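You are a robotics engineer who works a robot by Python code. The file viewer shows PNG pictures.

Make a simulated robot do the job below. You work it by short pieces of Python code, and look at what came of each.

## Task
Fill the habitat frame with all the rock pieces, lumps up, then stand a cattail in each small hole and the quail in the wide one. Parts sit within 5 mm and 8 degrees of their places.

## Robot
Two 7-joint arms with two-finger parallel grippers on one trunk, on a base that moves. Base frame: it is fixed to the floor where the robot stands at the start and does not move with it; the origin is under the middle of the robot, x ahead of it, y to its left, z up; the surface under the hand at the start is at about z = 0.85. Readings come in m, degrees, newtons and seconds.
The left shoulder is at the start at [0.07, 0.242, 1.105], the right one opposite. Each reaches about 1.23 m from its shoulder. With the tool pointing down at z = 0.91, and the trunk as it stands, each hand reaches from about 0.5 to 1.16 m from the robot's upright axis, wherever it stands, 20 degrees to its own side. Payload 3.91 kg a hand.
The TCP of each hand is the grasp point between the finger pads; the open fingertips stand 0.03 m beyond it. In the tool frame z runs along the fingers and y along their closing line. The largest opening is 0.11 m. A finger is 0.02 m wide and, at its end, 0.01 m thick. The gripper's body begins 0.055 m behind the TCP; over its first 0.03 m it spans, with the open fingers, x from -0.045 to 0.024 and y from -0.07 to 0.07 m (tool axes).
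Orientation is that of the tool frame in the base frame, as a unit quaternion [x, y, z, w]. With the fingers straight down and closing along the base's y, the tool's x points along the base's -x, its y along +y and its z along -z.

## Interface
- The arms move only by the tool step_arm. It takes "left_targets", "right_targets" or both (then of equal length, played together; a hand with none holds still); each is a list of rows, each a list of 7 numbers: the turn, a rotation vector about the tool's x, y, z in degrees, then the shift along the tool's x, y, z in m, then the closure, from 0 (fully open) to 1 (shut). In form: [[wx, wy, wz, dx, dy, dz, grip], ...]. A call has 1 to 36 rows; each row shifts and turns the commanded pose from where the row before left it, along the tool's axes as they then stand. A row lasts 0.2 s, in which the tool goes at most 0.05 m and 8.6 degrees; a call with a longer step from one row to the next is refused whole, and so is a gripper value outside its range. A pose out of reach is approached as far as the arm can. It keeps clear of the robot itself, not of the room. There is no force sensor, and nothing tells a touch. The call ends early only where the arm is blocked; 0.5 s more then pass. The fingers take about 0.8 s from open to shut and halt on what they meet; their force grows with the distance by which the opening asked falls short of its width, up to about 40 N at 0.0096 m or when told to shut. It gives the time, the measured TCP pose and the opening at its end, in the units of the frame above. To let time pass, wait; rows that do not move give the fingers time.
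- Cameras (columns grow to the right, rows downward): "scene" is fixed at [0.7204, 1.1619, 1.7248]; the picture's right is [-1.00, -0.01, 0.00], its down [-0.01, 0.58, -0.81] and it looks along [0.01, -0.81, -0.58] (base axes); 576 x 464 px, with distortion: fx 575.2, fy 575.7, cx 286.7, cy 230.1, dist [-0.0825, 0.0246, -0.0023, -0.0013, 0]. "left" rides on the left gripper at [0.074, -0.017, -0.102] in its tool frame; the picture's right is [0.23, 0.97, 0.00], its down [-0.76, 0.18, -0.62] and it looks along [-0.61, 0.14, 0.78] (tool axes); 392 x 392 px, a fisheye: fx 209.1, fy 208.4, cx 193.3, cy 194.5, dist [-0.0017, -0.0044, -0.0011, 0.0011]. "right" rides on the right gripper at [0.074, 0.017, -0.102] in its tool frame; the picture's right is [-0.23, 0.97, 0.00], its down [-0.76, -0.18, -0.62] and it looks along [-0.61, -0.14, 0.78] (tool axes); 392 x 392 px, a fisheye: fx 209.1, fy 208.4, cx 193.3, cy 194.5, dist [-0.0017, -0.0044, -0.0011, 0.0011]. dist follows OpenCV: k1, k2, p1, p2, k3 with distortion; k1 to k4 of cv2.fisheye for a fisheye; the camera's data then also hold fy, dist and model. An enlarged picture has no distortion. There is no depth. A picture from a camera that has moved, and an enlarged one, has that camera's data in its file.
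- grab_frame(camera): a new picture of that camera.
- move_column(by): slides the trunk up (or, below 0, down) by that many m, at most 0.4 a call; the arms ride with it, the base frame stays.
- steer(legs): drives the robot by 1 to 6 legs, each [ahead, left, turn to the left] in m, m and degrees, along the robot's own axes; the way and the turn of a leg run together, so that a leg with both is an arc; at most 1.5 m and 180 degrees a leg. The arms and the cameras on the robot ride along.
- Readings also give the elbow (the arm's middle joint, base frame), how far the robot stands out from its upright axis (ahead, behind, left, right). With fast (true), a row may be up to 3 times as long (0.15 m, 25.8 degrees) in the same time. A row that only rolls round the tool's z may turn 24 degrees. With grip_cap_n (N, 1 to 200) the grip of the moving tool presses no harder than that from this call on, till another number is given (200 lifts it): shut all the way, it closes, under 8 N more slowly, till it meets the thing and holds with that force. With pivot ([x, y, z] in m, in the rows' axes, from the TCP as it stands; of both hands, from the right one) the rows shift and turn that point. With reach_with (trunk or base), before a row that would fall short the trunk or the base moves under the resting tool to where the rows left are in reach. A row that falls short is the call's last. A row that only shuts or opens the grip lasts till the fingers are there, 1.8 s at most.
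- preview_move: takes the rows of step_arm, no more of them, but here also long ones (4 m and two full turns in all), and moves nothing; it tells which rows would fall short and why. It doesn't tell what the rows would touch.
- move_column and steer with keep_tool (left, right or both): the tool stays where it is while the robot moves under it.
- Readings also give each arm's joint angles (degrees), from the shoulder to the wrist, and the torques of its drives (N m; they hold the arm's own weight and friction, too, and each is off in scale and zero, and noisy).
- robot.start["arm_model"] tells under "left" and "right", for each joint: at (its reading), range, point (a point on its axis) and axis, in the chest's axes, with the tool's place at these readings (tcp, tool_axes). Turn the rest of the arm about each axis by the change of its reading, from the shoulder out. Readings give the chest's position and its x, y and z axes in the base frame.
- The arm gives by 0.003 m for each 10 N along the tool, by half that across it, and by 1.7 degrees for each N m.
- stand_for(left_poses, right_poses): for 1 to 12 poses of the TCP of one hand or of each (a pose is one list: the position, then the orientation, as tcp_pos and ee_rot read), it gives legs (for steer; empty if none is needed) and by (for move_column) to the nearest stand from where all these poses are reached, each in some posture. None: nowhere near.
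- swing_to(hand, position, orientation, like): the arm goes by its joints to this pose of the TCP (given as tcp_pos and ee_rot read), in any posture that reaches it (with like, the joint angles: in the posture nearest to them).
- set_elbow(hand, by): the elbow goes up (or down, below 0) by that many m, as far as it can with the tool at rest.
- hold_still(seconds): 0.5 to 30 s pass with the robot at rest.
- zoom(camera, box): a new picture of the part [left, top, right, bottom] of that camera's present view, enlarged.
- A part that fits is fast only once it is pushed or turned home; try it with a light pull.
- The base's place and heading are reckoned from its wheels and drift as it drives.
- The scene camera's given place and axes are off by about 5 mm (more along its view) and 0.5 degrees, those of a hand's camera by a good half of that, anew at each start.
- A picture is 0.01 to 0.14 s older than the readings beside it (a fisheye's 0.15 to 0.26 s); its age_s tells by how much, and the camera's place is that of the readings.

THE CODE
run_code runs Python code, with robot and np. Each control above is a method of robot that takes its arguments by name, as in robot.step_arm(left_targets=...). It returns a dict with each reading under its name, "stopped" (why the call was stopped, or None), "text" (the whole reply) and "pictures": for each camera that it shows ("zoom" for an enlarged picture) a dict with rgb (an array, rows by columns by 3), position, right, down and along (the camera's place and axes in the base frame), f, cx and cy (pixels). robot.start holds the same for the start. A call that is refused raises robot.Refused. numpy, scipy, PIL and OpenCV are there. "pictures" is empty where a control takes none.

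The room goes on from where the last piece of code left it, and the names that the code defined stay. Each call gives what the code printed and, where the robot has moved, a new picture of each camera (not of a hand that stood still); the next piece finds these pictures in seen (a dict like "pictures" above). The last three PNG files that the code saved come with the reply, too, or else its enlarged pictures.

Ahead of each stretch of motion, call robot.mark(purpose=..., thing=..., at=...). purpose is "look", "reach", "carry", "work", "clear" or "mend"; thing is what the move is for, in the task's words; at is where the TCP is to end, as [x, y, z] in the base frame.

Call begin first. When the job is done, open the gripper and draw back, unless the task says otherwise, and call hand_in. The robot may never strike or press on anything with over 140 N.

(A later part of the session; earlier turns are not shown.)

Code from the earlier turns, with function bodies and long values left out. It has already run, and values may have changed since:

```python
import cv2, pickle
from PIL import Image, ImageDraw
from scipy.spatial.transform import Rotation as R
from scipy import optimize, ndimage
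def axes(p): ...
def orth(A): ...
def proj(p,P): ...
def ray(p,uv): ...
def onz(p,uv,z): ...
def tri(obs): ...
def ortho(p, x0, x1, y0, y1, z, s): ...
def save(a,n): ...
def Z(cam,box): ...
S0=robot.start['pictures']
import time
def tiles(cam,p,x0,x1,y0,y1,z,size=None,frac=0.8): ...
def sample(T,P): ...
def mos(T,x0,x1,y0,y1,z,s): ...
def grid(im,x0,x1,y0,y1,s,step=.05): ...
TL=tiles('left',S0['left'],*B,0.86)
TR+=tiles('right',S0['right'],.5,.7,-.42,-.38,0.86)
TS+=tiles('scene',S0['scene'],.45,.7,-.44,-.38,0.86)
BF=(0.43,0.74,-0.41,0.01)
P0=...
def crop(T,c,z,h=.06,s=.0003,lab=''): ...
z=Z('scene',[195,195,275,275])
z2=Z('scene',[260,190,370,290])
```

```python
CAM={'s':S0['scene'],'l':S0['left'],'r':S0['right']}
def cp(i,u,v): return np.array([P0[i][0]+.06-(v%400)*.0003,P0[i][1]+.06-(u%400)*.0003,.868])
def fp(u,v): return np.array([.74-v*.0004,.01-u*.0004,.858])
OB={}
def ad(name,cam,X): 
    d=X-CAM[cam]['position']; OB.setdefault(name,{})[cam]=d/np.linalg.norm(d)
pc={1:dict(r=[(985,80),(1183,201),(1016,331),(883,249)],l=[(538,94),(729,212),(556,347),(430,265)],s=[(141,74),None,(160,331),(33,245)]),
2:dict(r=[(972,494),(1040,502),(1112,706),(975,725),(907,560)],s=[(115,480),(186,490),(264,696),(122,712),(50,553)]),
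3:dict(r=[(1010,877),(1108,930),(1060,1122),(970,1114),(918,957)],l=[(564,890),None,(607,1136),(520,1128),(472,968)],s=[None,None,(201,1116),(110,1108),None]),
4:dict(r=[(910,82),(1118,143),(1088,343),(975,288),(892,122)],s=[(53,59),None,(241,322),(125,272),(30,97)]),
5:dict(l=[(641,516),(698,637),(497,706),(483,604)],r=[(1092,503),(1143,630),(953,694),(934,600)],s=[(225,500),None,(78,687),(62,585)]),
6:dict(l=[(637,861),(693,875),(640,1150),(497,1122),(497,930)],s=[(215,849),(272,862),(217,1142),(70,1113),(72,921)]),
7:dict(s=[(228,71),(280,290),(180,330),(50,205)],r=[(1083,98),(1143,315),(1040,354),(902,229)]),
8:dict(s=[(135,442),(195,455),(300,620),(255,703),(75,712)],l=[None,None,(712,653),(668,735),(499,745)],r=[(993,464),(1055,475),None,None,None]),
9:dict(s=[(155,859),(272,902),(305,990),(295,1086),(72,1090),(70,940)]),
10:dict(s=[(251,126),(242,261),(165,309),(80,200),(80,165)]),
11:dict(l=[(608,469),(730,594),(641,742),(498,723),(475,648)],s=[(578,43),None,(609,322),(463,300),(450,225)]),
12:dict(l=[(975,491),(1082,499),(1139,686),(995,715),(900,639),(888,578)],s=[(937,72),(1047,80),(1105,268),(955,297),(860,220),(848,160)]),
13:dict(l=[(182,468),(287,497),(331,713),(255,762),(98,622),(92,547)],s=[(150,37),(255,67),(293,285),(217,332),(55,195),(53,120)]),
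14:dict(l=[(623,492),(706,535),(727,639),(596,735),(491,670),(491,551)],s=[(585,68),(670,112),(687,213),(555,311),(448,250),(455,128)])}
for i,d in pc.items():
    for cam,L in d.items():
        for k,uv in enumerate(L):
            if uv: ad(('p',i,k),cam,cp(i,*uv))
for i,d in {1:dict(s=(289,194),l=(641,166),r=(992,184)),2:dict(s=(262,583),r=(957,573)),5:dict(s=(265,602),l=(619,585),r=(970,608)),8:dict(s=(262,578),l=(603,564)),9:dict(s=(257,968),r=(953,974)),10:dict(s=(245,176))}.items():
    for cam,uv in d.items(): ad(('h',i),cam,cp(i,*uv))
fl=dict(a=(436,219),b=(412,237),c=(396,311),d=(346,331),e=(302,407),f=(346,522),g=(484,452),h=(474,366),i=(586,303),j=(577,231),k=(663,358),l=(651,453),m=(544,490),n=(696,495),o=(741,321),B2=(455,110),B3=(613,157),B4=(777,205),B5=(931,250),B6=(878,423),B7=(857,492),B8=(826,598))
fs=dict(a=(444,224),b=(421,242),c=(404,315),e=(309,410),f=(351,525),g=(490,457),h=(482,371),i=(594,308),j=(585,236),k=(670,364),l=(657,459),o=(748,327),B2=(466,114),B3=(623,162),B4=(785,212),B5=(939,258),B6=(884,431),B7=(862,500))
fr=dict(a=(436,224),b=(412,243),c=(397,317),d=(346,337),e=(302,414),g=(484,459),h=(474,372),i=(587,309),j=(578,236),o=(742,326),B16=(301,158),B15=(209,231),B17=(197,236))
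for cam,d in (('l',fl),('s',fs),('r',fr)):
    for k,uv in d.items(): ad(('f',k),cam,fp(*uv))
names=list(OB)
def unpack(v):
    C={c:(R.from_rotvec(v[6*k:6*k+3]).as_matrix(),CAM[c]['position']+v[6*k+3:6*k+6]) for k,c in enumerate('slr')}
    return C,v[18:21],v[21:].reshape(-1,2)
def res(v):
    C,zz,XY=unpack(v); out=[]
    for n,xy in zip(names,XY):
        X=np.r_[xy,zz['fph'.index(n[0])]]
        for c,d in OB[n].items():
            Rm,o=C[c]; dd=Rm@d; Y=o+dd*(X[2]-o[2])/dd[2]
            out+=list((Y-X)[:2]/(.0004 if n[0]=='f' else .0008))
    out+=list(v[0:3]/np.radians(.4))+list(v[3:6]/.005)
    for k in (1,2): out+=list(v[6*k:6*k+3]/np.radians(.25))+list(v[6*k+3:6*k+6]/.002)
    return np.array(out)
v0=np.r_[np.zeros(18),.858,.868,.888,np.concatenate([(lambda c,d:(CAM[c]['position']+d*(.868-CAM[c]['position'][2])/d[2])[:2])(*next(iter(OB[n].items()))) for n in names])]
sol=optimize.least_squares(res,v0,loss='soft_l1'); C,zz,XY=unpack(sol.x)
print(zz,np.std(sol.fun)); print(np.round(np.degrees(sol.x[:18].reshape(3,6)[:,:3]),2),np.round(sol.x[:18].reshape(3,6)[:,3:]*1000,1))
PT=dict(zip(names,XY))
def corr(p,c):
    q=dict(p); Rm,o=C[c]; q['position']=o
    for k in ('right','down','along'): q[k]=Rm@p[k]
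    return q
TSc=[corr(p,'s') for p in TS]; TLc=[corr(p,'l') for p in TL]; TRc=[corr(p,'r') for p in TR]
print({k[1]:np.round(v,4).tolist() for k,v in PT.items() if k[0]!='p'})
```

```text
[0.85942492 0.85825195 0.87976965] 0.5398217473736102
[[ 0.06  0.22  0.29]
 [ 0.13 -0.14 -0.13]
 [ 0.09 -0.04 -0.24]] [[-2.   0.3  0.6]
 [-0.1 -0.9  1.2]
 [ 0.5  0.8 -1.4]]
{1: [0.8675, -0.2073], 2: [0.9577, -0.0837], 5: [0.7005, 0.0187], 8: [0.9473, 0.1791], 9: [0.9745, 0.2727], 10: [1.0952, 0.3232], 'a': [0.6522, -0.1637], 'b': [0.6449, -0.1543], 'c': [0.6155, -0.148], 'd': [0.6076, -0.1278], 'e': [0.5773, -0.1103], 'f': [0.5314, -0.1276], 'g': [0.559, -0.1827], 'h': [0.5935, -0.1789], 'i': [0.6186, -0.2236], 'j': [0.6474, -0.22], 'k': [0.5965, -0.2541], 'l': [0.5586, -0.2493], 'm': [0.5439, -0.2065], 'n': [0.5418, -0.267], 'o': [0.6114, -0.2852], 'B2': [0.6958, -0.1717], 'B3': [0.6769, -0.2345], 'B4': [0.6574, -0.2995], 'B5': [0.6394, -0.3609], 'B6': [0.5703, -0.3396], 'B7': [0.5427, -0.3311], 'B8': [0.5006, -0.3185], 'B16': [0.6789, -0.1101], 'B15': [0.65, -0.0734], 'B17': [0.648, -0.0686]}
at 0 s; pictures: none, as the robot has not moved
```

```python
zf,zp,zh=zz
F={k[1]:v.copy() for k,v in PT.items() if k[0]=='f'}
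def cf(cam,u,v,z=None):
    X=fp(u,v); d=X-CAM[cam]['position']; Rm,o=C[cam]; d=Rm@d; z=zf if z is None else z
    return (o+d*(z-o[2])/d[2])[:2]
def isect(p,d,q,e):
    t=np.linalg.solve(np.array([d,-e]).T,q-p); return p+t[0]*d
u=F['B5']-F['B2']; u/=np.linalg.norm(u); w=F['B8']-F['B5']; w/=np.linalg.norm(w)
print(np.degrees(np.arctan2(u[1],u[0])),np.degrees(np.arctan2(w[1],w[0])))
F['B1']=isect(F['B2'],u,F['B17'],cf('r',383,97)-F['B17'])
# rim corners (inner top edge) by triangulation
def trif(d):
    A=np.zeros((3,3)); b=np.zeros(3)
    for cam,uv in d.items():
        Rm,o=C[cam]; dd=Rm@(fp(*uv)-CAM[cam]['position']); dd/=np.linalg.norm(dd); M=np.eye(3)-np.outer(dd,dd); A+=M; b+=M@o
    return np.linalg.solve(A,b)
rim=[trif(dict(l=(414,70),r=(369,92),s=(448,90))),trif(dict(l=(220,216),r=(178,240),s=(254,230))),trif(dict(l=(134,507),s=(168,518))),trif(dict(l=(968,243),r=(931,259),s=(992,260)))]
print(np.round(rim,4)); print(F['B1'],F['B17'],F['B5'])
F['B13']=rim[2][:2]
F['B14']=isect(F['e'],cf('l',166,397)-F['e'],F['B17'],F['B13']-F['B17'])
F['B12']=isect(F['f'],cf('l',333,563)-F['f'],F['B13'],u)
F['B11']=isect(F['m'],cf('l',537,624)-F['m'],F['B13'],u)
F['B10']=isect(F['n'],cf('l',674,665)-F['n'],F['B13'],u)
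F['B9']=isect(F['B8'],cf('l',716,677)-F['B8'],F['B13'],u)
CELL={1:'B1 B2 a b B16',2:'B2 B3 j a',3:'B3 B4 o k i j',4:'B4 B5 B6 o',5:'o B6 B7 n l k',6:'n B7 B8 B9 B10',7:'m l n B10 B11',8:'f g m B11 B12',9:'e f B12 B13 B14',10:'B15 d e B14 B17',11:'B16 b c d B15',12:'a j i h c b',13:'c h g f e d',14:'h i k l m g'}
def cellpoly(c): return np.array([F[k] for k in CELL[c].split()])
def rot(a): return np.array([[np.cos(a),-np.sin(a)],[np.sin(a),np.cos(a)]])
def cen(P):
    Q=np.roll(P,-1,0); c=P[:,0]*Q[:,1]-P[:,1]*Q[:,0]; return ((P+Q)*c[:,None]).sum(0)/(3*c.sum()),c.sum()/2
def support(P,n=360):
    a=np.arange(n)*2*np.pi/n; return (P@np.array([np.cos(a),np.sin(a)])).max(0)
PP={i:np.array([PT[('p',i,k)] for k in range(len(next(iter(pc[i].values()))))]) for i in pc}
for i in PP:
    c,A=cen(PP[i]); hp=support(PP[i]-c); r=[]
    for k in CELL:
        Q=cellpoly(k); cq,Aq=cen(Q); hq=support(Q-cq)
        e=[(np.std(np.roll(hp,s)-hq)**2+(np.mean(np.roll(hp,s)-hq)+.0012)**2)**.5 for s in range(360)]
        s=int(np.argmin(e)); r.append((round(e[s]*1000,2),k,s,round(np.mean(np.roll(hp,s)-hq)*1000,1)))
    print(i,np.round(c,3),sorted(r)[:3])
```

```text
-106.63003969623256 163.02446138689885
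[[ 0.7058 -0.1442  0.8727]
 [ 0.6497 -0.0697  0.8719]
 [ 0.5371 -0.0348  0.8736]
 [ 0.6397 -0.3608  0.8708]]
[ 0.70405513 -0.14425033] [ 0.64803954 -0.06861464] [ 0.63935748 -0.36085942]
1 [ 0.867 -0.207] [(np.float64(0.31), 4, 285, np.float64(-1.4)), (np.float64(3.48), 13, 243, np.float64(0.7)), (np.float64(4.07), 3, 18, np.float64(-1.0))]
2 [ 0.958 -0.084] [(np.float64(0.61), 11, 211, np.float64(-1.6)), (np.float64(3.31), 12, 71, np.float64(-0.6)), (np.float64(4.35), 2, 55, np.float64(2.2))]
3 [ 0.836 -0.083] [(np.float64(0.71), 12, 102, np.float64(-1.1)), (np.float64(3.61), 11, 243, np.float64(-2.1)), (np.float64(4.05), 14, 288, np.float64(-4.0))]
4 [1.034 0.024] [(np.float64(1.12), 6, 99, np.float64(-2.2)), (np.float64(4.95), 4, 354, np.float64(-2.2)), (np.float64(5.04), 5, 202, np.float64(-3.1))]
5 [0.7   0.019] [(np.float64(0.33), 2, 146, np.float64(-1.2)), (np.float64(4.21), 12, 161, np.float64(-4.0)), (np.float64(4.75), 1, 312, np.float64(1.4))]
6 [0.568 0.034] [(np.float64(1.01), 9, 264, np.float64(-2.1)), (np.float64(4.12), 5, 279, np.float64(-0.3)), (np.float64(4.24), 7, 5, np.float64(0.1))]
7 [1.105 0.175] [(np.float64(1.63), 10, 37, np.float64(-2.3)), (np.float64(3.66), 13, 173, np.float64(-2.3)), (np.float64(3.93), 3, 309, np.float64(-3.9))]
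8 [0.948 0.179] [(np.float64(0.67), 8, 84, np.float64(-1.7)), (np.float64(3.99), 5, 244, np.float64(-2.3)), (np.float64(4.3), 7, 189, np.float64(-1.9))]
9 [0.975 0.274] [(np.float64(0.5), 3, 162, np.float64(-1.0)), (np.float64(3.28), 10, 251, np.float64(0.6)), (np.float64(3.4), 13, 23, np.float64(0.6))]
10 [1.094 0.323] [(np.float64(0.4), 1, 130, np.float64(-1.5)), (np.float64(4.73), 2, 324, np.float64(-4.1)), (np.float64(7.02), 12, 341, np.float64(-6.9))]
11 [0.734 0.235] [(np.float64(0.75), 7, 208, np.float64(-1.8)), (np.float64(4.04), 3, 286, np.float64(-1.0)), (np.float64(4.17), 13, 156, np.float64(0.6))]
12 [0.607 0.283] [(np.float64(0.34), 13, 280, np.float64(-1.1)), (np.float64(3.14), 3, 59, np.float64(-2.7)), (np.float64(3.67), 4, 321, np.float64(-3.1))]
13 [0.783 0.364] [(np.float64(0.56), 5, 42, np.float64(-0.7)), (np.float64(3.98), 8, 244, np.float64(-0.0)), (np.float64(4.25), 7, 339, np.float64(-0.2))]
14 [0.667 0.388] [(np.float64(0.42), 14, 174, np.float64(-0.9)), (np.float64(3.66), 13, 55, np.float64(-1.7)), (np.float64(3.85), 3, 122, np.float64(-3.3))]
at 0 s; pictures: none, as the robot has not moved
```

```python
def mp(u,v): return np.array([1.12-v*.0008,.48-u*.0008,.86])
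def trim(d,fn=mp):
    A=np.zeros((3,3)); b=np.zeros(3); L=[]
    for cam,uv in d.items():
        Rm,o=C[cam]; dd=Rm@(fn(*uv)-CAM[cam]['position']); dd/=np.linalg.norm(dd); M=np.eye(3)-np.outer(dd,dd); A+=M; b+=M@o; L.append((o,dd))
    X=np.linalg.solve(A,b); return np.round(X,4),np.round([np.linalg.norm(np.cross(X-o,d))*1000 for o,d in L],1)
for s_,l_,r_ in zip([(480,447),(469,502),(457,559),(446,615),(434,671)],[(462,441),(451,497),(440,554),(429,611),(418,668)],[(446,449),(435,506),(424,563),None,None]):
    d=dict(s=s_,l=l_); 
    if r_: d['r']=r_
    print('base',trim(d))
print('tip',trim(dict(s=(785,714),l=(474,600))),trim(dict(s=(798,644),l=(492,503))),trim(dict(s=(856,427),l=(566,195))))
print('foot',trim(dict(s=(513,308),r=(467,309))),'head',trim(dict(s=(727,321),r=(215,290))),'tail',trim(dict(s=(590,204),r=(430,188))),'beak',trim(dict(s=(699,355),r=(244,334))))
print('rack',trim(dict(s=(384,699),l=(367,697))),trim(dict(s=(470,716),l=(455,713))),trim(dict(s=(475,251),l=(455,246))),trim(dict(s=(560,268),r=(526,269))))
print('table',trim(dict(s=(590,740),l=(607,744))))
# side view of the rack in its vertical plane
a=np.array([.5865,.1475]); b=np.array([.766,.112]); e=(b-a)/np.linalg.norm(b-a)
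def side(T,a,e,s0,s1,z0,z1,s):
    Sg,Zg=np.meshgrid(np.arange(s0,s1,s),np.arange(z1,z0,-s))
    return sample(T,np.stack([a[0]+e[0]*Sg,a[1]+e[1]*Sg,Zg],-1))
TS2=[corr(p,'s') for p in tiles('scene',S0['scene'],.55,.95,.08,.16,1.0)]
save(side(TSc+TS2,a,e,-.04,.40,.83,1.08,.0004),'c0.png')
```

```text
base (array([0.7624, 0.1119, 0.8708]), array([0.5, 0.4, 0.3]))
base (array([0.7185, 0.1205, 0.871 ]), array([0.2, 0.4, 0.3]))
base (array([0.6738, 0.1293, 0.8709]), array([0.5, 0.4, 0.3]))
base (array([0.6293, 0.1385, 0.8719]), array([0.1, 0.1]))
base (array([0.5849, 0.1471, 0.8715]), array([0., 0.]))
tip (array([0.5886, 0.1503, 1.0568]), array([0.2, 0.2])) (array([0.6317, 0.1421, 1.0562]), array([0.1, 0.1])) (array([0.766 , 0.1098, 1.0578]), array([0.3, 0.3]))
foot (array([0.8708, 0.0912, 0.8742]), array([0.3, 0.3])) head (array([0.8411, 0.0982, 0.9944]), array([0.3, 0.3])) tail (array([0.9437, 0.0781, 0.9095]), array([0.5, 0.5])) beak (array([0.82  , 0.0999, 0.9826]), array([0., 0.]))
rack (array([0.5625, 0.187 , 0.872 ]), array([0.2, 0.2])) (array([0.5496, 0.1183, 0.8714]), array([0.1, 0.1])) (array([0.9163, 0.117 , 0.8704]), array([0.2, 0.2])) (array([0.9032, 0.0494, 0.8702]), array([0.3, 0.3]))
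table (array([ 0.525 , -0.0142,  0.8432]), array([0.2, 0.2]))
at 0 s; pictures: c0.png
```

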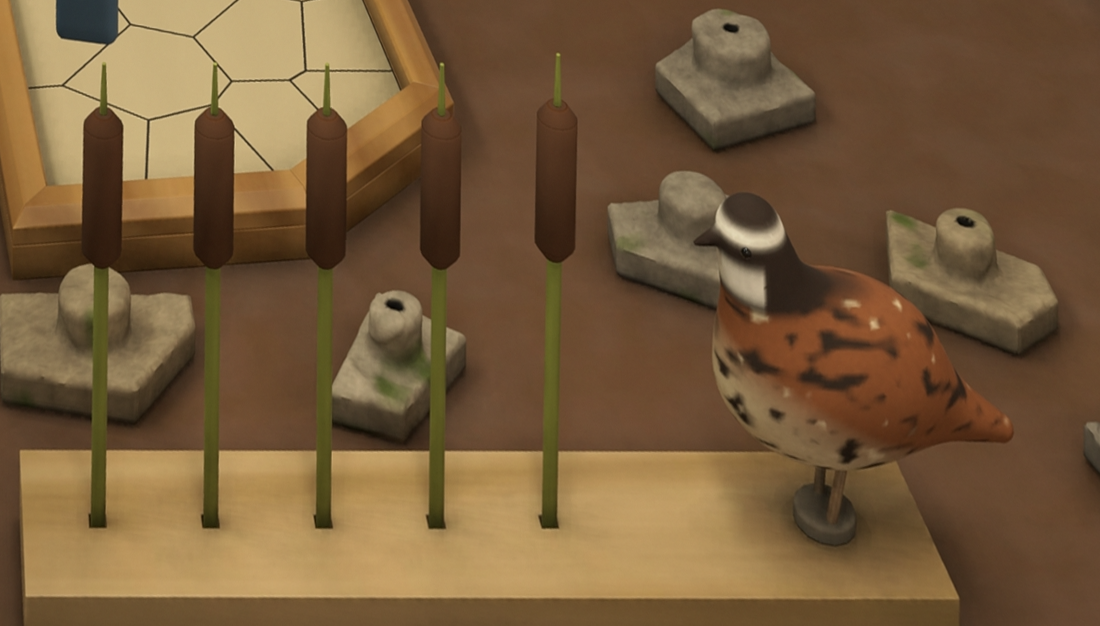

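```python
za=Z('scene',[0,60,300,400]); zb=Z('scene',[215,0,335,96]); zc=Z('scene',[310,40,430,220])
save(np.hstack([za['rgb'],zb['rgb'],zc['rgb']]),'c0.png')
zd=Z('right',[200,130,392,250]); ze=Z('right',[20,100,200,240])
save(np.hstack([zd['rgb'],ze['rgb']]),'c1.png')
r=robot.preview_move(left_targets=[[0,0,0,0,0.05,0.25,0]])
print(r)
```

```text
{'stopped': None, 'text': 'every row is in reach', 'every row is in reach': '', 'pictures': {}}
at 0 s; pictures: scene, c0.png, c1.png
```

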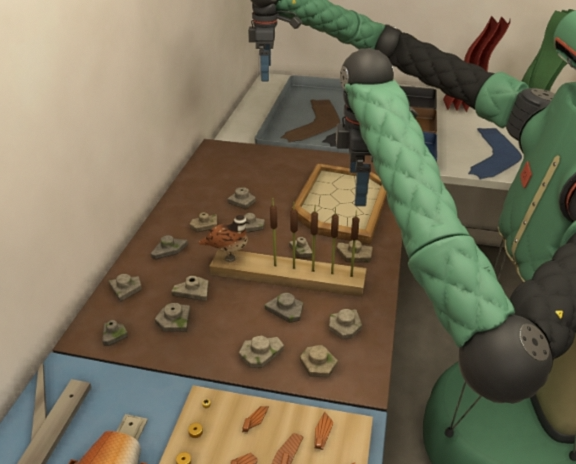

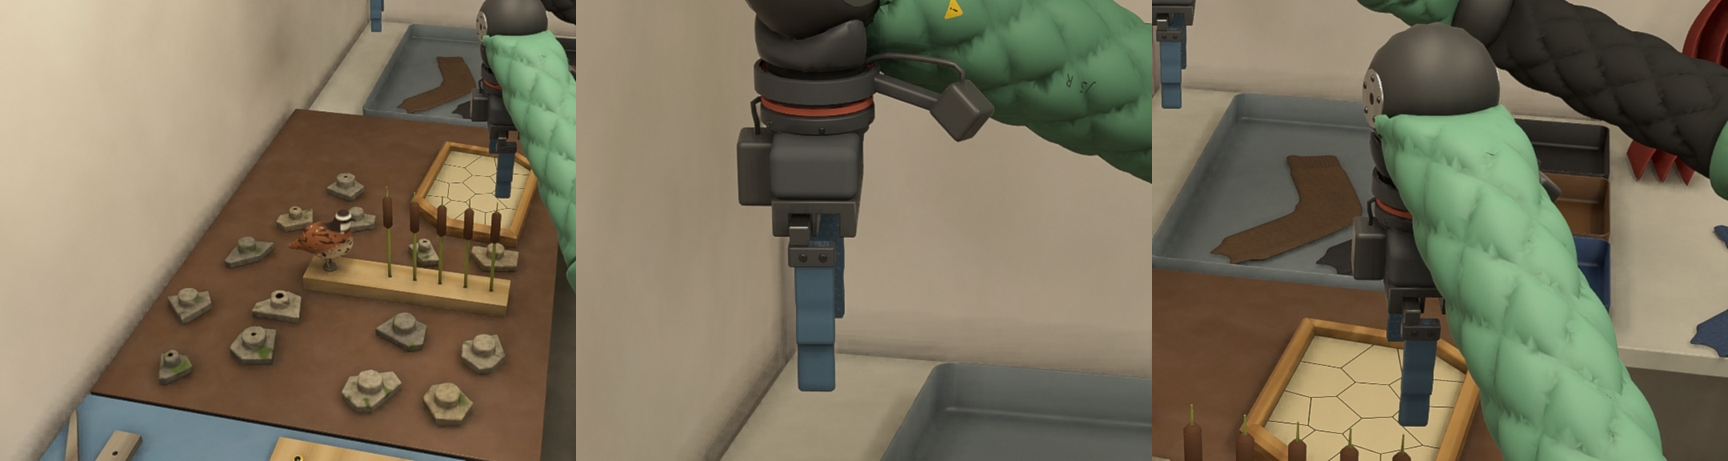

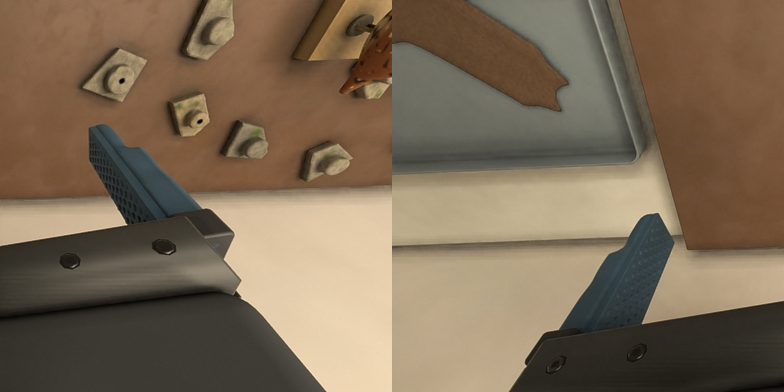

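```python
AM=robot.start['arm_model']
CH0=np.array(robot.start['chest position']); CHA=np.array(robot.start['chest axes']).T
def fk(h,q,dz=0.):
    m=AM[h]; Rm=np.eye(3); t=np.zeros(3); pts=[]; ax=[]
    for k in range(7):
        p=np.array(m['point'][k]); a=np.array(m['axis'][k]); a=a/np.linalg.norm(a)
        pts.append(Rm@p+t); ax.append(Rm@a)
        Q=R.from_rotvec(a*np.radians(q[k]-m['at'][k])).as_matrix()
        t=t+Rm@(p-Q@p); Rm=Rm@Q
    tcp=Rm@np.array(m['tcp'])+t; Rt=Rm@orth(np.array(m['tool_axes']).T)
    o=CH0+[0,0,dz]; A=orth(CHA)
    return o+A@tcp,A@Rt,o+np.array(pts)@A.T,np.array(ax)@A.T
for h in ('left','right'):
    p,Rt,pts,_=fk(h,robot.start[h+'_joint angles']); print(p,np.round(Rt,3),pts[3],robot.start[h+'_elbow'],pts[5])
print(CHA)
R0=np.diag([-1.,1,-1])
def Rz(a): return R.from_euler('z',a,degrees=True).as_matrix()
def Rtool(yaw,tilt=0.): return Rz(yaw)@R0@R.from_euler('y',tilt,degrees=True).as_matrix()
def ik(h,p,Rt,q0,dz=0.,ez=None):
    rg=np.array(AM[h]['range']); q0=np.clip(np.array(q0,float),rg[:,0]+.1,rg[:,1]-.1)
    def f(q):
        a,b,pts,_=fk(h,q,dz)
        return np.r_[(a-p)*1000,np.degrees(R.from_matrix(b@Rt.T).as_rotvec())*3,(q-q0)*.005,0 if ez is None else (pts[3][2]-ez)*20]
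    s=optimize.least_squares(f,q0,bounds=(rg[:,0],rg[:,1])); return s.x,np.linalg.norm(s.fun[:6])
MATCH={1:(4,-75),2:(11,-149),3:(12,102),4:(6,99),5:(2,146),6:(9,-96),7:(10,37),8:(8,84),9:(3,162),10:(1,130),11:(7,-152),12:(13,-80),13:(5,42),14:(14,174)}
for dz in (0,.2):
  for h,p,yaw in (('right',(.867,-.207,.892),30),('right',(.62,-.32,.907),0),('right',(.57,.034,.892),30),('right',(1.034,.024,.892),30),('left',(.6,-.2,.907),-60),('left',(.667,.388,.892),0),('left',(.975,.274,.892),0)):
    for ez in (1.1+dz/2,1.3+dz/2):
        q,e=ik(h,np.array(p),Rtool(yaw),robot.start[h+'_joint angles'],dz,ez); print(dz,h,p,yaw,np.round(q),round(e,1),np.round(fk(h,q,dz)[2][3],2))
```

```text
[0.58814215 0.22848458 1.1988195 ] [[-1.    -0.001  0.008]
 [-0.001  1.     0.001]
 [-0.008  0.001 -1.   ]] [0.42663326 0.64577471 1.16351539] [0.4253, 0.6456, 1.1639] [0.58663217 0.2283811  1.38874393]
[ 0.79142289 -0.38334224  1.19678288] [[-1.     0.     0.007]
 [ 0.     1.    -0.001]
 [-0.007 -0.001 -1.   ]] [ 0.42588084 -0.64710138  1.16718787] [0.4255, -0.6464, 1.1718] [ 0.79011221 -0.38311983  1.38680699]
[[ 1.0e+00  0.0e+00  9.3e-03]
 [ 0.0e+00  1.0e+00 -5.0e-04]
 [-9.3e-03  5.0e-04  1.0e+00]]
0 right (0.867, -0.207, 0.892) 30 [  89.   39.  -92.   88.  -90.   88. -161.] 0.0 [ 0.51 -0.56  1.1 ]
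0 right (0.867, -0.207, 0.892) 30 [ 117.   30. -135.   88.  -63.   62. -167.] 0.0 [ 0.51 -0.49  1.3 ]
0 right (0.62, -0.32, 0.907) 0 [  89.   66.  -90.  124.  -91.   90. -122.] 0.0 [ 0.32 -0.72  1.1 ]
0 right (0.62, -0.32, 0.907) 0 [ 132.   56. -142.  124.  -79.   65. -124.] 0.0 [ 0.33 -0.68  1.3 ]
0 right (0.57, 0.034, 0.892) 30 [  90.   28.  -92.  122.  -92.   88. -116.] 0.0 [ 0.56 -0.47  1.1 ]
0 right (0.57, 0.034, 0.892) 30 [ 114.   22. -118.  122.  -79.   63. -118.] 0.0 [ 0.55 -0.42  1.3 ]
0 right (1.034, 0.024, 0.892) 30 [  89.    5.  -91.   42.  -90.   88. -172.] 2.7 [ 0.61 -0.25  1.1 ]
0 right (1.034, 0.024, 0.892) 30 [  91.    4.  -96.   42.  -85.   86. -172.] 2.9 [ 0.61 -0.25  1.11]
0 left (0.6, -0.2, 0.907) -60 [  89.   10.  -90.  105.  -91.   90. -145.] 0.0 [0.61 0.3  1.1 ]
0 left (0.6, -0.2, 0.907) -60 [ 113.    5. -113.  105.  -72.   65. -149.] 0.0 [0.58 0.26 1.3 ]
0 left (0.667, 0.388, 0.892) 0 [  89.   68.  -91.  116.  -91.   88. -132.] 0.0 [0.3  0.73 1.1 ]
0 left (0.667, 0.388, 0.892) 0 [ 133.   57. -147.  116.  -77.   64. -135.] 0.0 [0.32 0.68 1.29]
0 left (0.975, 0.274, 0.892) 0 [  90.   34.  -92.   68.  -90.   88. -147.] 0.0 [0.54 0.52 1.1 ]
0 left (0.975, 0.274, 0.892) 0 [ 115.   21. -147.   68.  -45.   62. -158.] 0.0 [0.55 0.42 1.29]
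0.2 right (0.867, -0.207, 0.892) 30 [  77.   37.  -94.   83.  -99.   77. -163.] 0.0 [ 0.51 -0.54  1.2 ]
0.2 right (0.867, -0.207, 0.892) 30 [ 104.   25. -141.   83.  -67.   49. -166.] 0.0 [ 0.56 -0.45  1.4 ]
0.2 right (0.62, -0.32, 0.907) 0 [  67.   63.  -88.  119. -108.   79. -123.] 0.0 [ 0.32 -0.71  1.2 ]
0.2 right (0.62, -0.32, 0.907) 0 [ 110.   52. -142.  119.  -96.   53. -117.] 0.0 [ 0.41 -0.66  1.4 ]
0.2 right (0.57, 0.034, 0.892) 30 [  79.   27. -104.  116. -108.   78. -117.] 0.0 [ 0.56 -0.45  1.2 ]
0.2 right (0.57, 0.034, 0.892) 30 [ 103.   15. -131.  116.  -95.   51. -111.] 0.0 [ 0.59 -0.35  1.4 ]
0.2 right (1.034, 0.024, 0.892) 30 [  80.    2.  -99.   36.  -90.   74. -172.] 12.1 [ 0.6  -0.22  1.2 ]
0.2 right (1.034, 0.024, 0.892) 30 [  80.    2. -101.   36.  -89.   74. -172.] 12.2 [ 0.6  -0.22  1.21]
0.2 left (0.6, -0.2, 0.907) -60 [  80.    9. -102.  101. -103.   79. -146.] 0.0 [0.6  0.29 1.2 ]
0.2 left (0.6, -0.2, 0.907) -60 [ 102.   -1. -126.  101.  -83.   52. -144.] 0.0 [0.6 0.2 1.4]
0.2 left (0.667, 0.388, 0.892) 0 [  66.   65.  -85.  111. -106.   77. -133.] 0.0 [0.31 0.72 1.2 ]
0.2 left (0.667, 0.388, 0.892) 0 [ 111.   54. -145.  111.  -91.   51. -129.] 0.0 [0.4  0.67 1.4 ]
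0.2 left (0.975, 0.274, 0.892) 0 [  78.   31.  -93.   61.  -95.   77. -149.] 0.0 [0.54 0.49 1.2 ]
0.2 left (0.975, 0.274, 0.892) 0 [ 100.   19. -147.   61.  -48.   52. -158.] 0.0 [0.58 0.4  1.37]
at 0 s; pictures: none, as the robot has not moved
```

```python
ZT=.844; LD={1:.038,2:.027,3:.032,4:.033,5:.024,6:.032,7:.037,8:.030,9:.039,10:.024,11:.037,12:.038,13:.038,14:.037}
PPOS={i:cen(PP[i])[0] for i in PP}
CAT=[np.array(c) for c in ((.5849,.1471),(.6293,.1385),(.6738,.1293),(.7185,.1205),(.7624,.1119))]
def catsph(c,z0=0.): return [(c[0]+.002,c[1]+.001,z+z0,.009 if .975<z<1.04 else .004) for z in np.arange(.88,1.06,.0088)]
def quailsph(): return [(.841,.098,.981,.016),(.848,.096,.955,.022),(.865,.092,.935,.034),(.89,.088,.93,.032),(.92,.083,.917,.016),(.94,.079,.91,.007),(.823,.1,.982,.004)]
OBS=np.array(sum([catsph(c) for c in CAT],[])+quailsph())
WN=np.array([np.cos(np.radians(-10.8)),np.sin(np.radians(-10.8)),0]); WD=WN@[1.160,.175,0]
def boxd(P,lo,hi): return np.linalg.norm(np.maximum(np.maximum(lo-P,P-hi),0),axis=-1)
def handboxes(h,w):
    s=1 if h=='right' else -1
    return [np.array(b) for b in ([(-.045,-.07,-.13),(.026,.07,-.055)],[(-.01,w/2,0),(.01,w/2+.01,.03)],[(-.01,-w/2-.01,0),(.01,-w/2,.03)],[(-.011,w/2,-.055),(.011,w/2+.018,0)],[(-.011,-w/2-.018,-.055),(.011,-w/2,0)],[(.02,s*.018-.02,-.14),(.105,s*.018+.02,-.088)],[(-.04,-.04,-.2),(.04,.04,-.13)])]
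def clear(h,p,Rt,w,elbow=None,obs=None):
    O=OBS if obs is None else obs; L=(O[:,:3]-p)@Rt; d=[]; wl=[]
    for b in handboxes(h,w):
        d.append((boxd(L,b[0],b[1])-O[:,3]).min())
        cs=np.array([[b[i,0],b[j,1],b[k,2]] for i in (0,1) for j in (0,1) for k in (0,1)])@Rt.T+p; wl.append(WD-(cs@WN).max())
    wr=p-Rt[:,2]*.19; d.append((np.linalg.norm(O[:,:3]-wr,axis=1)-O[:,3]-.055).min()); wl.append(WD-wr@WN-.055)
    if elbow is not None:
        e=np.array(elbow)-wr; t=np.clip((O[:,:3]-wr)@e/(e@e),0,1); d.append((np.linalg.norm(O[:,:3]-wr-t[:,None]*e,axis=1)-O[:,3]-.065).min())
    return min(d),min(wl)
def lumpclear(i,yaw,others):
    c=cen(cellpoly(MATCH[i][0]))[0]; w=LD[i]+.004+.008; m=1
    for j in others:
        if j==i: continue
        l=rot(-np.radians(yaw))@(cen(cellpoly(MATCH[j][0]))[0]-c); l=np.abs(l)
        m=min(m,boxd(l,np.array([-.01,w/2]),np.array([.01,w/2+.01]))-LD[j]/2-.002)
    return m
ORDER=[1,2,5,4,6,3,7,13,8,11,10,12,9,14]
for n,i in enumerate(ORDER):
    h='right' if i<=6 else 'left'; ys=range(-300,31,30) if h=='right' else range(-30,301,30)
    print(i,'cell',MATCH[i],np.round(cen(cellpoly(MATCH[i][0]))[0],3))
    print('   ',' '.join('%d:%d/%d/%d'%(y,*[min(99,v*1000) for v in clear(h,np.r_[PPOS[i],.893],Rtool(y),LD[i]+.025)],min(99,1000*lumpclear(i,y+MATCH[i][1],ORDER[:n]))) for y in ys))
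```

```text
1 cell (4, -75) [ 0.619 -0.323]
    -300:99/99/99 -270:99/99/99 -240:99/99/99 -210:99/99/99 -180:99/99/99 -150:99/99/99 -120:99/99/99 -90:99/99/99 -60:99/99/99 -30:99/99/99 0:99/99/99 30:99/99/99
2 cell (11, -149) [ 0.643 -0.118]
    -300:71/69/99 -270:95/76/99 -240:99/80/99 -210:78/50/99 -180:73/39/99 -150:81/45/99 -120:85/75/99 -90:74/73/99 -60:60/67/99 -30:68/84/99 0:79/92/99 30:81/70/99
5 cell (2, 146) [ 0.669 -0.196]
    -300:30/99/37 -270:39/99/38 -240:23/99/50 -210:19/99/56 -180:23/99/43 -150:30/99/36 -120:0/99/37 -90:-9/99/38 -60:-5/99/50 -30:20/99/56 0:21/99/43 30:16/99/36
4 cell (6, 99) [ 0.511 -0.29 ]
    -300:47/14/82 -270:38/21/71 -240:54/25/59 -210:67/-4/58 -180:54/-14/58 -150:38/-8/67 -120:47/20/82 -90:46/18/71 -60:71/13/59 -30:41/30/58 0:37/38/58 30:46/15/67
6 cell (9, -96) [ 0.549 -0.083]
    -300:54/99/70 -270:51/99/71 -240:31/99/56 -210:29/99/50 -180:35/99/50 -150:36/99/56 -120:9/99/70 -90:0/99/71 -60:26/99/56 -30:32/99/50 0:31/99/50 30:25/99/56
3 cell (12, 102) [ 0.626 -0.185]
    -300:87/99/21 -270:94/99/15 -240:67/99/1 -210:64/99/-2 -180:71/99/-1 -150:75/99/12 -120:61/99/21 -90:49/99/15 -60:57/99/1 -30:69/99/-2 0:70/99/-1 30:61/99/12
7 cell (10, 37) [ 0.607 -0.086]
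    -30:99/-11/6 0:98/-2/-2 30:99/-25/-2 60:99/-26/4 90:99/-19/10 120:99/-42/21 150:99/-57/6 180:99/-49/-2 210:99/-26/-2 240:99/-20/4 270:99/-22/10 300:99/-27/21
13 cell (5, 42) [ 0.571 -0.291]
    -30:99/99/9 0:99/99/0 30:99/99/0 60:99/99/5 90:99/99/13 120:99/99/25 150:99/99/9 180:99/99/0 210:99/99/0 240:99/99/5 270:99/99/13 300:99/99/25
8 cell (8, 84) [ 0.523 -0.171]
    -30:9/99/54 0:9/99/55 30:11/99/48 60:19/99/41 90:29/99/41 120:7/99/45 150:9/97/54 180:-1/99/55 210:21/99/48 240:32/99/41 270:11/99/41 300:0/99/45
11 cell (7, -152) [ 0.515 -0.235]
    -30:26/99/1 0:34/99/4 30:14/99/20 60:-2/99/28 90:5/99/17 120:27/99/2 150:30/99/1 180:28/99/4 210:22/99/20 240:39/99/28 270:50/99/17 300:27/99/2
10 cell (1, 130) [ 0.677 -0.146]
    -30:99/26/7 0:99/34/11 30:99/12/7 60:99/11/4 90:99/18/0 120:99/-5/-1 150:99/-19/7 180:99/-11/11 210:99/11/7 240:99/17/4 270:99/14/0 300:99/9/-1
12 cell (13, -80) [ 0.575 -0.146]
    -30:47/99/10 0:55/99/4 30:59/99/4 60:15/99/12 90:25/99/13 120:48/99/10 150:52/99/10 180:55/99/4 210:44/99/4 240:61/99/12 270:79/99/13 300:54/99/10
9 cell (3, 162) [ 0.638 -0.257]
    -30:99/99/14 0:99/99/12 30:79/99/12 60:78/99/21 90:94/99/25 120:99/99/16 150:99/88/14 180:91/96/12 210:99/99/12 240:99/99/21 270:99/99/25 300:90/99/16
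14 cell (14, 174) [ 0.58  -0.217]
    -30:99/99/2 0:99/99/14 30:99/99/14 60:99/99/14 90:99/99/9 120:99/99/2 150:99/99/2 180:99/99/14 210:99/99/14 240:99/99/14 270:99/99/9 300:99/99/2
at 0 s; pictures: none, as the robot has not moved
```

```python
ST={h:dict(p=np.array(robot.start[h+'_tcp_pos']),yaw=0.,tilt=0.,w=.11) for h in ('left','right')}
LAST=robot.start; LOG=[]
def plan(h,wps,v=.2,om=40.,sm=.5):
    s=ST[h]; K=[np.r_[s['p'],s['yaw'],s['tilt'],s['w']]]; T=[0.]
    for wp in wps:
        k=K[-1].copy()
        if 'p' in wp: k[:3]=wp['p']
        for j,n in ((3,'yaw'),(4,'tilt'),(5,'w')):
            if n in wp: k[j]=wp[n]
        d=k-K[-1]; T.append(T[-1]+max(np.linalg.norm(d[:3])/wp.get('v',v),np.hypot(d[3],d[4])/om,abs(d[5])/.12,wp.get('t',.01))); K.append(k)
    K=np.array(K); T=np.array(T); n=max(1,int(np.ceil((T[-1]+sm)/.2-1e-6))); tot=n*.2
    T=T*(tot-sm)/T[-1]; out=[]
    for t in np.arange(1,n+1)*.2:
        tt=np.linspace(t-sm,t,21); out.append([np.interp(tt,T,K[:,j]).mean() for j in range(6)])
    return np.array(out)
def torows(h,Kf):
    s=ST[h]; p=s['p']; Rm=Rtool(s['yaw'],s['tilt']); rows=[]
    for k in Kf:
        R2=Rtool(k[3],k[4]); rows.append([*map(float,R.from_matrix(Rm.T@R2).as_rotvec(degrees=True)),*map(float,Rm.T@(k[:3]-p)),float(np.clip(1-k[5]/.11,0,1))]); p=k[:3]; Rm=R2
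    return rows
def report(h,r):
    s=ST[h]; Rm=R.from_quat(r[h+'_ee_rot']).as_matrix()
    print(h,'t',r['t'],'stopped',r['stopped'],'pos',r[h+'_tcp_pos'],'err mm',np.round((np.array(r[h+'_tcp_pos'])-s['p'])*1000,1),'rot err',np.round(R.from_matrix(Rm@Rtool(s['yaw'],s['tilt']).T).as_rotvec(degrees=True),2),'w',r[h+'_width'],'\n  q',r[h+'_joint angles'],'elbow',r[h+'_elbow'],'chest',r['chest position'],'tq',r[h+'_joint torques'])
def go(h,wps,dry=False,cap=None,**kw):
    global LAST
    Kf=plan(h,wps,**kw); rows=torows(h,Kf)
    if dry:
        cl=np.array([clear(h,k[:3],Rtool(k[3],k[4]),max(k[5],.03)) for k in Kf]); print('rows',len(rows),'clear',np.round(cl.min(0),3),robot.preview_move(**{h+'_targets':rows[:36]})['text']); return Kf
    for a in range(0,len(rows),36):
        ex={} if cap is None else dict(grip_cap_n=cap)
        r=robot.step_arm(**{h+'_targets':rows[a:a+36]},**ex); k=Kf[min(a+36,len(rows))-1]
        ST[h]=dict(p=k[:3].copy(),yaw=k[3],tilt=k[4],w=k[5]); LAST=r; LOG.append((h,dict(ST[h]),{x:y for x,y in r.items() if x!='pictures'}))
        if r['stopped'] or 'short' in r['text']:
            report(h,r); print(r['text']); raise RuntimeError('stopped')
    report(h,r); return r
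tgt=np.r_[PPOS[1],.95]
W=[dict(p=np.r_[PPOS[1],.99],yaw=-15,w=.065),dict(p=tgt)]
go('right',W,dry=True)
robot.mark(purpose='reach',thing='rock piece',at=[*map(float,PPOS[1]),.893])
r=go('right',W); print(r['text'])
```

```text
rows 11 clear [0.201 0.161] every row is in reach
right t 3.7 stopped None pos [0.8673, -0.2073, 0.9554] err mm [ 0.3 -0.2  5.4] rot err [ 0.01  0.11 -0.06] w 0.0649 
  q [92.3, 40.4, -88.6, 90.1, -88.6, 92.5, -115.1] elbow [0.5069, -0.565, 1.128] chest [0.0111, 0.001, 1.109] tq [49.86, 2.25, 17.68, 0.96, 0.58, -0.13, 0.53]
t: 3.7
left_tcp_pos: [0.5996, 0.2298, 1.1955]
left_ee_rot: [-0.001, 1.0, 0.0, 0.0]
left_width: 0.11
left_joint angles: [96.8, 51.9, -63.3, 119.7, -69.6, 114.9, -106.7]
left_joint torques: [27.38, -2.26, 12.21, -1.43, 0.45, 0.2, 0.0]
left_elbow: [0.4223, 0.6486, 1.168]
right_tcp_pos: [0.8673, -0.2073, 0.9554]
right_ee_rot: [0.131, 0.991, 0.0, -0.001]
right_width: 0.0649
right_joint angles: [92.3, 40.4, -88.6, 90.1, -88.6, 92.5, -115.1]
right_joint torques: [49.86, 2.25, 17.68, 0.96, 0.58, -0.13, 0.53]
right_elbow: [0.5069, -0.565, 1.128]
right joints allow a turn about the tool's z of: [290.0, -50.0]
trunk travel left (down, up): [-0.55, 0.39]
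robot x, y, heading: [-0.0035, -0.0028, -0.2]
stands out: [0.925, 0.27, 0.74, 0.649]
chest position: [0.0111, 0.001, 1.109]
chest axes: [[0.9999, -0.0001, -0.0102], [0.0001, 1.0, -0.0005], [0.0102, 0.0005, 0.9999]]
at 4 s; pictures: scene, right
```

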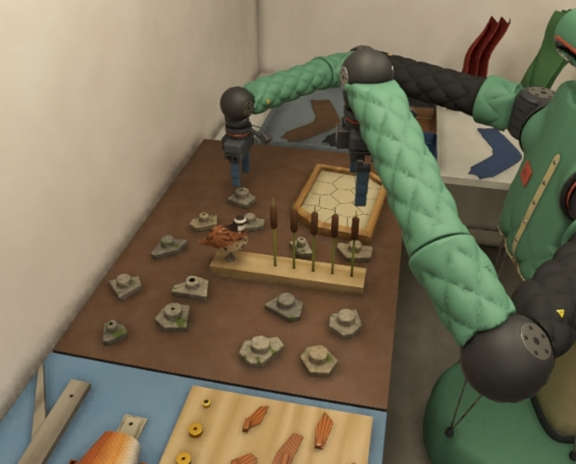

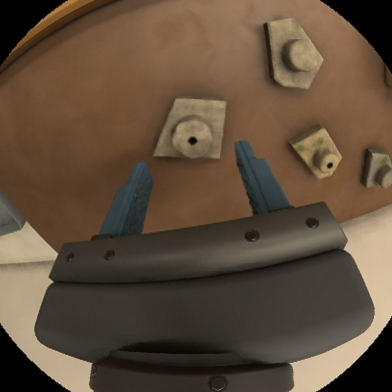

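```python
def view(cam,target,half=24.,N=1000,bw=72,base=None):
    # one sharp pinhole picture about the ray to target, stitched from enlarged tiles
    p=base or robot.grab_frame(camera=cam)['pictures'][cam]
    a=np.asarray(target,float)-p['position']; a/=np.linalg.norm(a)
    if cam=='scene': rt=p['right']
    else: rt=R.from_quat(LAST[cam+'_ee_rot']).as_matrix()[:,1]
    rt=rt-a*(rt@a); rt/=np.linalg.norm(rt); dn=np.cross(a,rt)
    V=dict(position=p['position'],right=rt,down=dn,along=a,f=N/2/np.tan(np.radians(half)),cx=(N-1)/2,cy=(N-1)/2,cam=cam,base={k:v for k,v in p.items() if k!='rgb'})
    U,W_=np.meshgrid(np.arange(N),np.arange(N)); P=p['position']+ray(V,np.stack([U,W_],-1)).reshape(N,N,3)
    uv=proj(p,P).astype(np.float32); ref=cv2.remap(p['rgb'],uv[...,0],uv[...,1],cv2.INTER_LINEAR).astype(float)
    H,W=p['rgb'].shape[:2]; bh=int(bw*H/W); g=uv[::10,::10].reshape(-1,2); g=g[(g[:,0]>=0)&(g[:,0]<W)&(g[:,1]>=0)&(g[:,1]<H)]
    lo=g.min(0); sp=g.max(0)-lo; nn=np.ceil(sp/[bw*.78,bh*.78]); st=sp/nn+1e-6
    acc=ref*1e-4; ws=np.full((N,N),1e-4)
    for i,j in sorted(set(map(tuple,np.floor((g-lo)/st).astype(int)))):
        c=lo+st*[i+.5,j+.5]; l=int(np.clip(c[0]-bw/2,0,W-bw)); t=int(np.clip(c[1]-bh/2,0,H-bh))
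        try: z=Z(cam,[l,t,l+bw,t+bh])
        except robot.Refused: continue
        u=proj(z,P).astype(np.float32); h_,w_=z['rgb'].shape[:2]
        m=np.clip(np.minimum(np.minimum(u[...,0],w_-1-u[...,0]),np.minimum(u[...,1],h_-1-u[...,1]))-2,0,40)**2*(z['f']/1000)**2
        if (m>0).sum()<100: continue
        im=cv2.remap(z['rgb'],u[...,0],u[...,1],cv2.INTER_CUBIC).astype(float); k=m>0
        im*=ref[k].mean(0)/im[k].mean(0); acc+=im*m[...,None]; ws+=m
    V['rgb']=np.clip(acc/ws[...,None],0,255).astype(np.uint8)
    if cam!='scene': V['tcp']=np.array(LAST[cam+'_tcp_pos']); V['Rt']=R.from_quat(LAST[cam+'_ee_rot']).as_matrix(); V['w']=LAST[cam+'_width']
    return V
def inset(P,d):
    c,A=cen(P); n=len(P); sg=np.sign(A); d=np.broadcast_to(d,(n,))
    E=np.roll(P,-1,0)-P; L=np.linalg.norm(E,axis=1); E=E/L[:,None]; Nn=sg*np.c_[-E[:,1],E[:,0]]
    keep=list(range(n))
    while True:
        Q=np.array([isect(P[a]+Nn[a]*d[a],E[a],P[b]+Nn[b]*d[b],E[b]) for a,b in zip(np.roll(keep,1),keep)])
        bad=[k for j,k in enumerate(keep) if (Q[(j+1)%len(keep)]-Q[j])@E[k]<=0]
        if not bad: return Q
        keep.remove(bad[0])
def draw(V,lines,col=(255,0,255),im=None):
    im=V['rgb'].copy() if im is None else im
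    for L in lines:
        uv=proj(V,np.asarray(L)); cv2.polylines(im,[np.round(uv*16).astype(np.int32)],False,col,1,cv2.LINE_AA,4)
    return im
def loop(P,z): P=np.vstack([P,P[:1]]); return np.c_[P,np.full(len(P),z)]
def circ(c,r,z): a=np.linspace(0,2*np.pi,40); return np.c_[c[0]+r*np.cos(a),c[1]+r*np.sin(a),np.full(40,z)]
t=time.time(); V=view('right',np.r_[PPOS[1],.86],half=20); print(time.time()-t)
for h in ('left','right'):
    for rr,p in ((robot.start,S0[h]),(LAST,robot.grab_frame(camera=h)['pictures'][h])):
        Rt=R.from_quat(rr[h+'_ee_rot']).as_matrix(); print(h,np.round(Rt.T@(p['position']-rr[h+'_tcp_pos']),4),np.round(Rt.T@p['along'],4),np.round(Rt.T@p['right'],4))
save(draw(V,[loop(PP[1],.858),loop(PP[1],.844),circ(PPOS[1],.019,.88)]),'c0.png')
```

```text
7.737686634063721
left [ 0.0739 -0.0169 -0.1004] [-0.6076  0.1413  0.7816] [ 2.258e-01  9.742e-01 -6.000e-04]
left [ 0.0731 -0.0179 -0.1019] [-0.6075  0.14    0.7819] [2.247e-01 9.745e-01 1.000e-04]
right [ 0.0738  0.0174 -0.1032] [-0.6059 -0.1423  0.7827] [-0.227   0.9738  0.0013]
right [ 0.0746  0.0167 -0.1012] [-0.6079 -0.142   0.7811] [-0.2287  0.9735 -0.001 ]
at 4 s; pictures: c0.png
```

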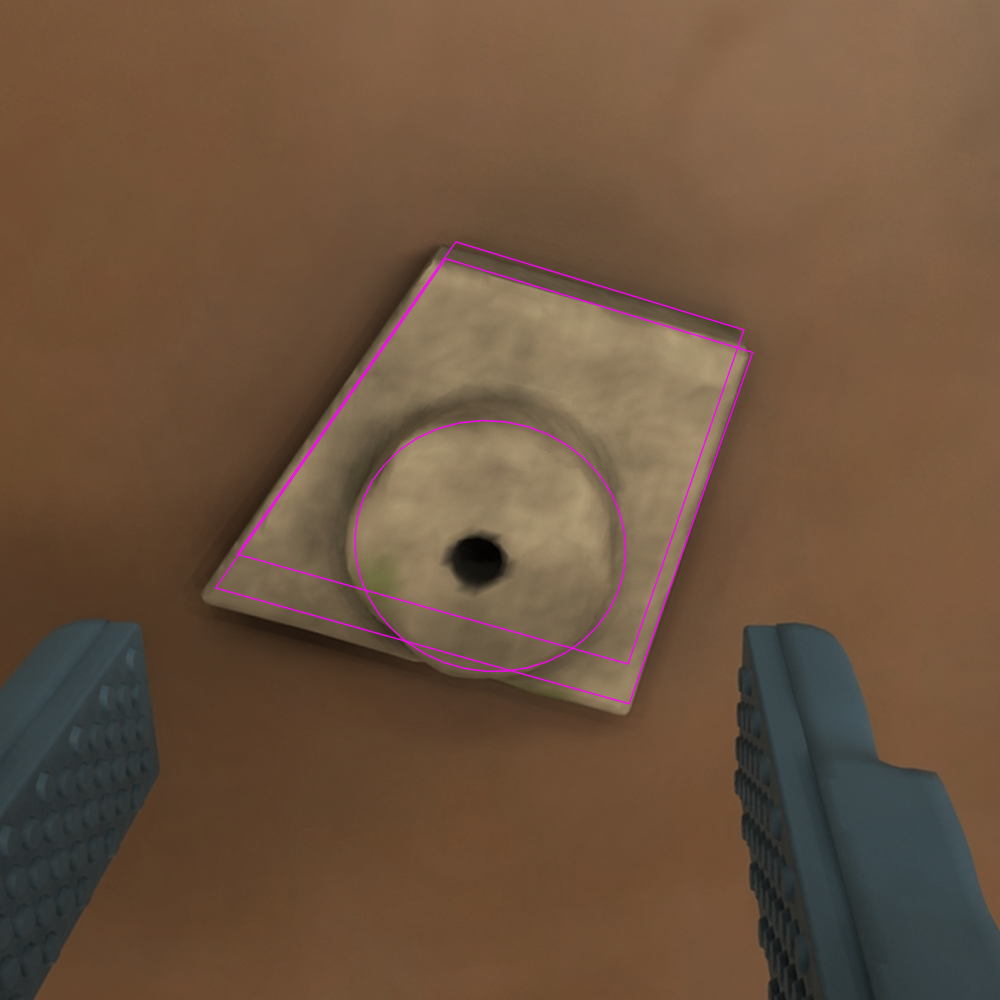

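```python
PH=.014; LH=.036
def shape(i,d=.0011):
    Q=cellpoly(MATCH[i][0]); return inset(Q,d)-cen(Q)[0]
def pR(x): return R.from_rotvec([x[4],x[5],0],degrees=True).as_matrix()@Rz(x[3])
def pworld(x,L): return np.asarray(L)@pR(x).T+x[:3]
def occl(V,P,cyl=(),fingers=True):
    o=V['position']; hid=np.zeros(len(P),bool)
    d=o-P; d/=np.linalg.norm(d,axis=1)[:,None]
    S=P[:,None,:]+d[:,None,:]*np.arange(.001,.13,.001)[None,:,None]
    for c in cyl:
        if len(c)==4: hid|=((np.hypot(S[...,0]-c[0],S[...,1]-c[1])<c[2])&(S[...,2]<c[3])).any(1)
        else:
            Q,z0,z1=c; E=np.roll(Q,-1,0)-Q; sg=np.sign(cen(Q)[1]); Nn=sg*np.c_[-E[:,1],E[:,0]]/np.linalg.norm(E,axis=1)[:,None]
            hid|=((((S[...,None,:2]-Q)*Nn).sum(-1).min(-1)>0)&(S[...,2]>z0)&(S[...,2]<z1)).any(1)
    if fingers and 'tcp' in V:
        L=(S-V['tcp'])@V['Rt']
        for b in handboxes(V['cam'],V['w'])[:5]: hid|=(boxd(L,b[0],b[1])<.0025).any(1)
    uv=proj(V,P); N=V['rgb'].shape[0]
    return hid|(uv.min(1)<25)|(uv.max(1)>N-25)
def search(G,uv,nrm,rng,mode,tan=3):
    s=np.arange(-rng-2,rng+2.01,.5); tg=np.c_[-nrm[:,1],nrm[:,0]]; pr=0
    for k in np.linspace(-tan,tan,5):
        q=(uv+tg*k)[:,None,:]+nrm[:,None,:]*s[None,:,None]
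        pr=pr+cv2.remap(G,q[...,0].astype(np.float32),q[...,1].astype(np.float32),cv2.INTER_LINEAR)/5
    if mode=='line':
        g=ndimage.gaussian_filter1d(pr.mean(-1),5,axis=1,order=2)*25
    else:
        dd=ndimage.gaussian_filter1d(pr,2.5,axis=1,order=1)*2
        g=np.linalg.norm(dd,axis=-1) if mode=='any' else -dd.mean(-1) if mode=='in' else dd.mean(-1)
    gw=g*np.exp(-.5*(s/(rng*1.0))**2); gw[:,:4]=-9; gw[:,-4:]=-9; k=gw.argmax(1); n=np.arange(len(k))
    a,b,c=g[n,k-1],g[n,k],g[n,k+1]; den=a-2*b+c; off=np.clip(np.where(den<-1e-9,(a-c)/(2*np.minimum(den,-1e-9)),0),-1,1)
    return uv+nrm*(s[k]+off*.5)[:,None],b
def fitpiece(V,i,x0,sig=(.01,.01,1e-5,10,1e-3,1e-3),mode='in',bottom=False,rngs=(22,12,7,5),cyl=(),fingers=True,show=True):
    G=np.log(V['rgb'].astype(np.float32)+8); x0=np.r_[x0[:6],0.]; x=x0.copy(); sig=np.r_[sig,.0004]
    Q=shape(i); E=np.roll(Q,-1,0)-Q; Ln=np.linalg.norm(E,axis=1); No=-np.sign(cen(Q)[1])*np.c_[-E[:,1],E[:,0]]/Ln[:,None]
    for rng in rngs:
        L=[];Nl=[];El=[];B=[];ID=[]
        for k in range(len(Q)):
            if Ln[k]<.008: continue
            t=np.arange(.003,Ln[k]-.0025,.0012)/Ln[k]; pts=Q[k]+t[:,None]*E[k]
            v=V['position']-pworld(x,np.r_[pts.mean(0),0]); face=(pR(x)@np.r_[No[k],0])@v/np.linalg.norm(v)
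            for z in ([PH,0] if bottom and face>.1 else [PH]):
                L+=[np.r_[p,z] for p in pts]; Nl+=[np.r_[No[k],0]]*len(pts); El+=[np.r_[E[k]/Ln[k],0]]*len(pts); B+=[(z==0) or face<0]*len(pts); ID+=[k+(z==0)*10]*len(pts)
        L,Nl,El,B,ID=map(np.array,(L,Nl,El,B,ID)); P=pworld(x,L+Nl*x[6]); c=pworld(x,[0,0,LH*.8])
        ok=~occl(V,P,[(c[0],c[1],LD[i]/2+.0035,x[2]+LH+.002)]+list(cyl),fingers); L,Nl,El,B,ID,P=L[ok],Nl[ok],El[ok],B[ok],ID[ok],P[ok]
        uv=proj(V,P); tg=proj(V,pworld(x,L+Nl*x[6]+El*.001))-uv; tg/=np.linalg.norm(tg,axis=1)[:,None]; nr=np.c_[-tg[:,1],tg[:,0]]
        nr*=np.sign(((proj(V,pworld(x,L+Nl*(x[6]+.001)))-uv)*nr).sum(1))[:,None]
        m,g=search(G,uv,nr,rng,'in'); m2,g2=search(G,uv,nr,rng,mode); m[B]=m2[B]; g[B]=g2[B]
        w=np.clip(g/.03,0,1)
        def f(y): return np.r_[((proj(V,pworld(y,L+Nl*y[6]))-m)*nr).sum(1)*w/2.,(y-x0)/sig*2]
        s=optimize.least_squares(f,x,loss='soft_l1',x_scale=[.001,.001,.001,1,1,1,.001]); x=s.x
    e=-((proj(V,pworld(x,L+Nl*x[6]))-m)*nr).sum(1)*np.linalg.norm(x[:3]-V['position'])/V['f']*1000
    if show: print('piece',i,np.round(x[:3],4),np.round(x[3:6],2),'grow %.2f'%(x[6]*1000),'n',len(L),'edges',{int(k):round(float(np.median(e[ID==k])),2) for k in np.unique(ID)})
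    V['pts']=m[w>.3]; return x[:6]
def plines(i,x,bot=True):
    Q=shape(i); return [pworld(x,loop(Q,PH))]+([pworld(x,loop(Q,0))] if bot else [])
def dots(im,pts,col=(0,255,255)):
    for p in pts: im[int(round(p[1])),int(round(p[0]))]=col
    return im
PX={i:np.array([*PPOS[i],ZT,-MATCH[i][1],0,0.]) for i in MATCH}
x=fitpiece(V,1,PX[1]); x2=fitpiece(V,1,x,sig=(.01,.01,.003,10,1e-3,1e-3)); print(PX[1])
save(dots(draw(V,plines(1,x)),V['pts'])[150:850,100:900],'c0.png')
```

```text
piece 1 [ 0.8677 -0.2089  0.844 ] [75.44 -0.    0.  ] grow 1.30 n 160 edges {0: 0.03, 1: 0.01, 2: 0.02, 3: 0.0}
piece 1 [ 0.867  -0.2085  0.8461] [75.42 -0.    0.  ] grow 0.98 n 159 edges {0: 0.04, 1: 0.01, 2: 0.03, 3: -0.03}
[ 0.86697745 -0.20710163  0.844      75.          0.          0.        ]
at 4 s; pictures: c0.png
```

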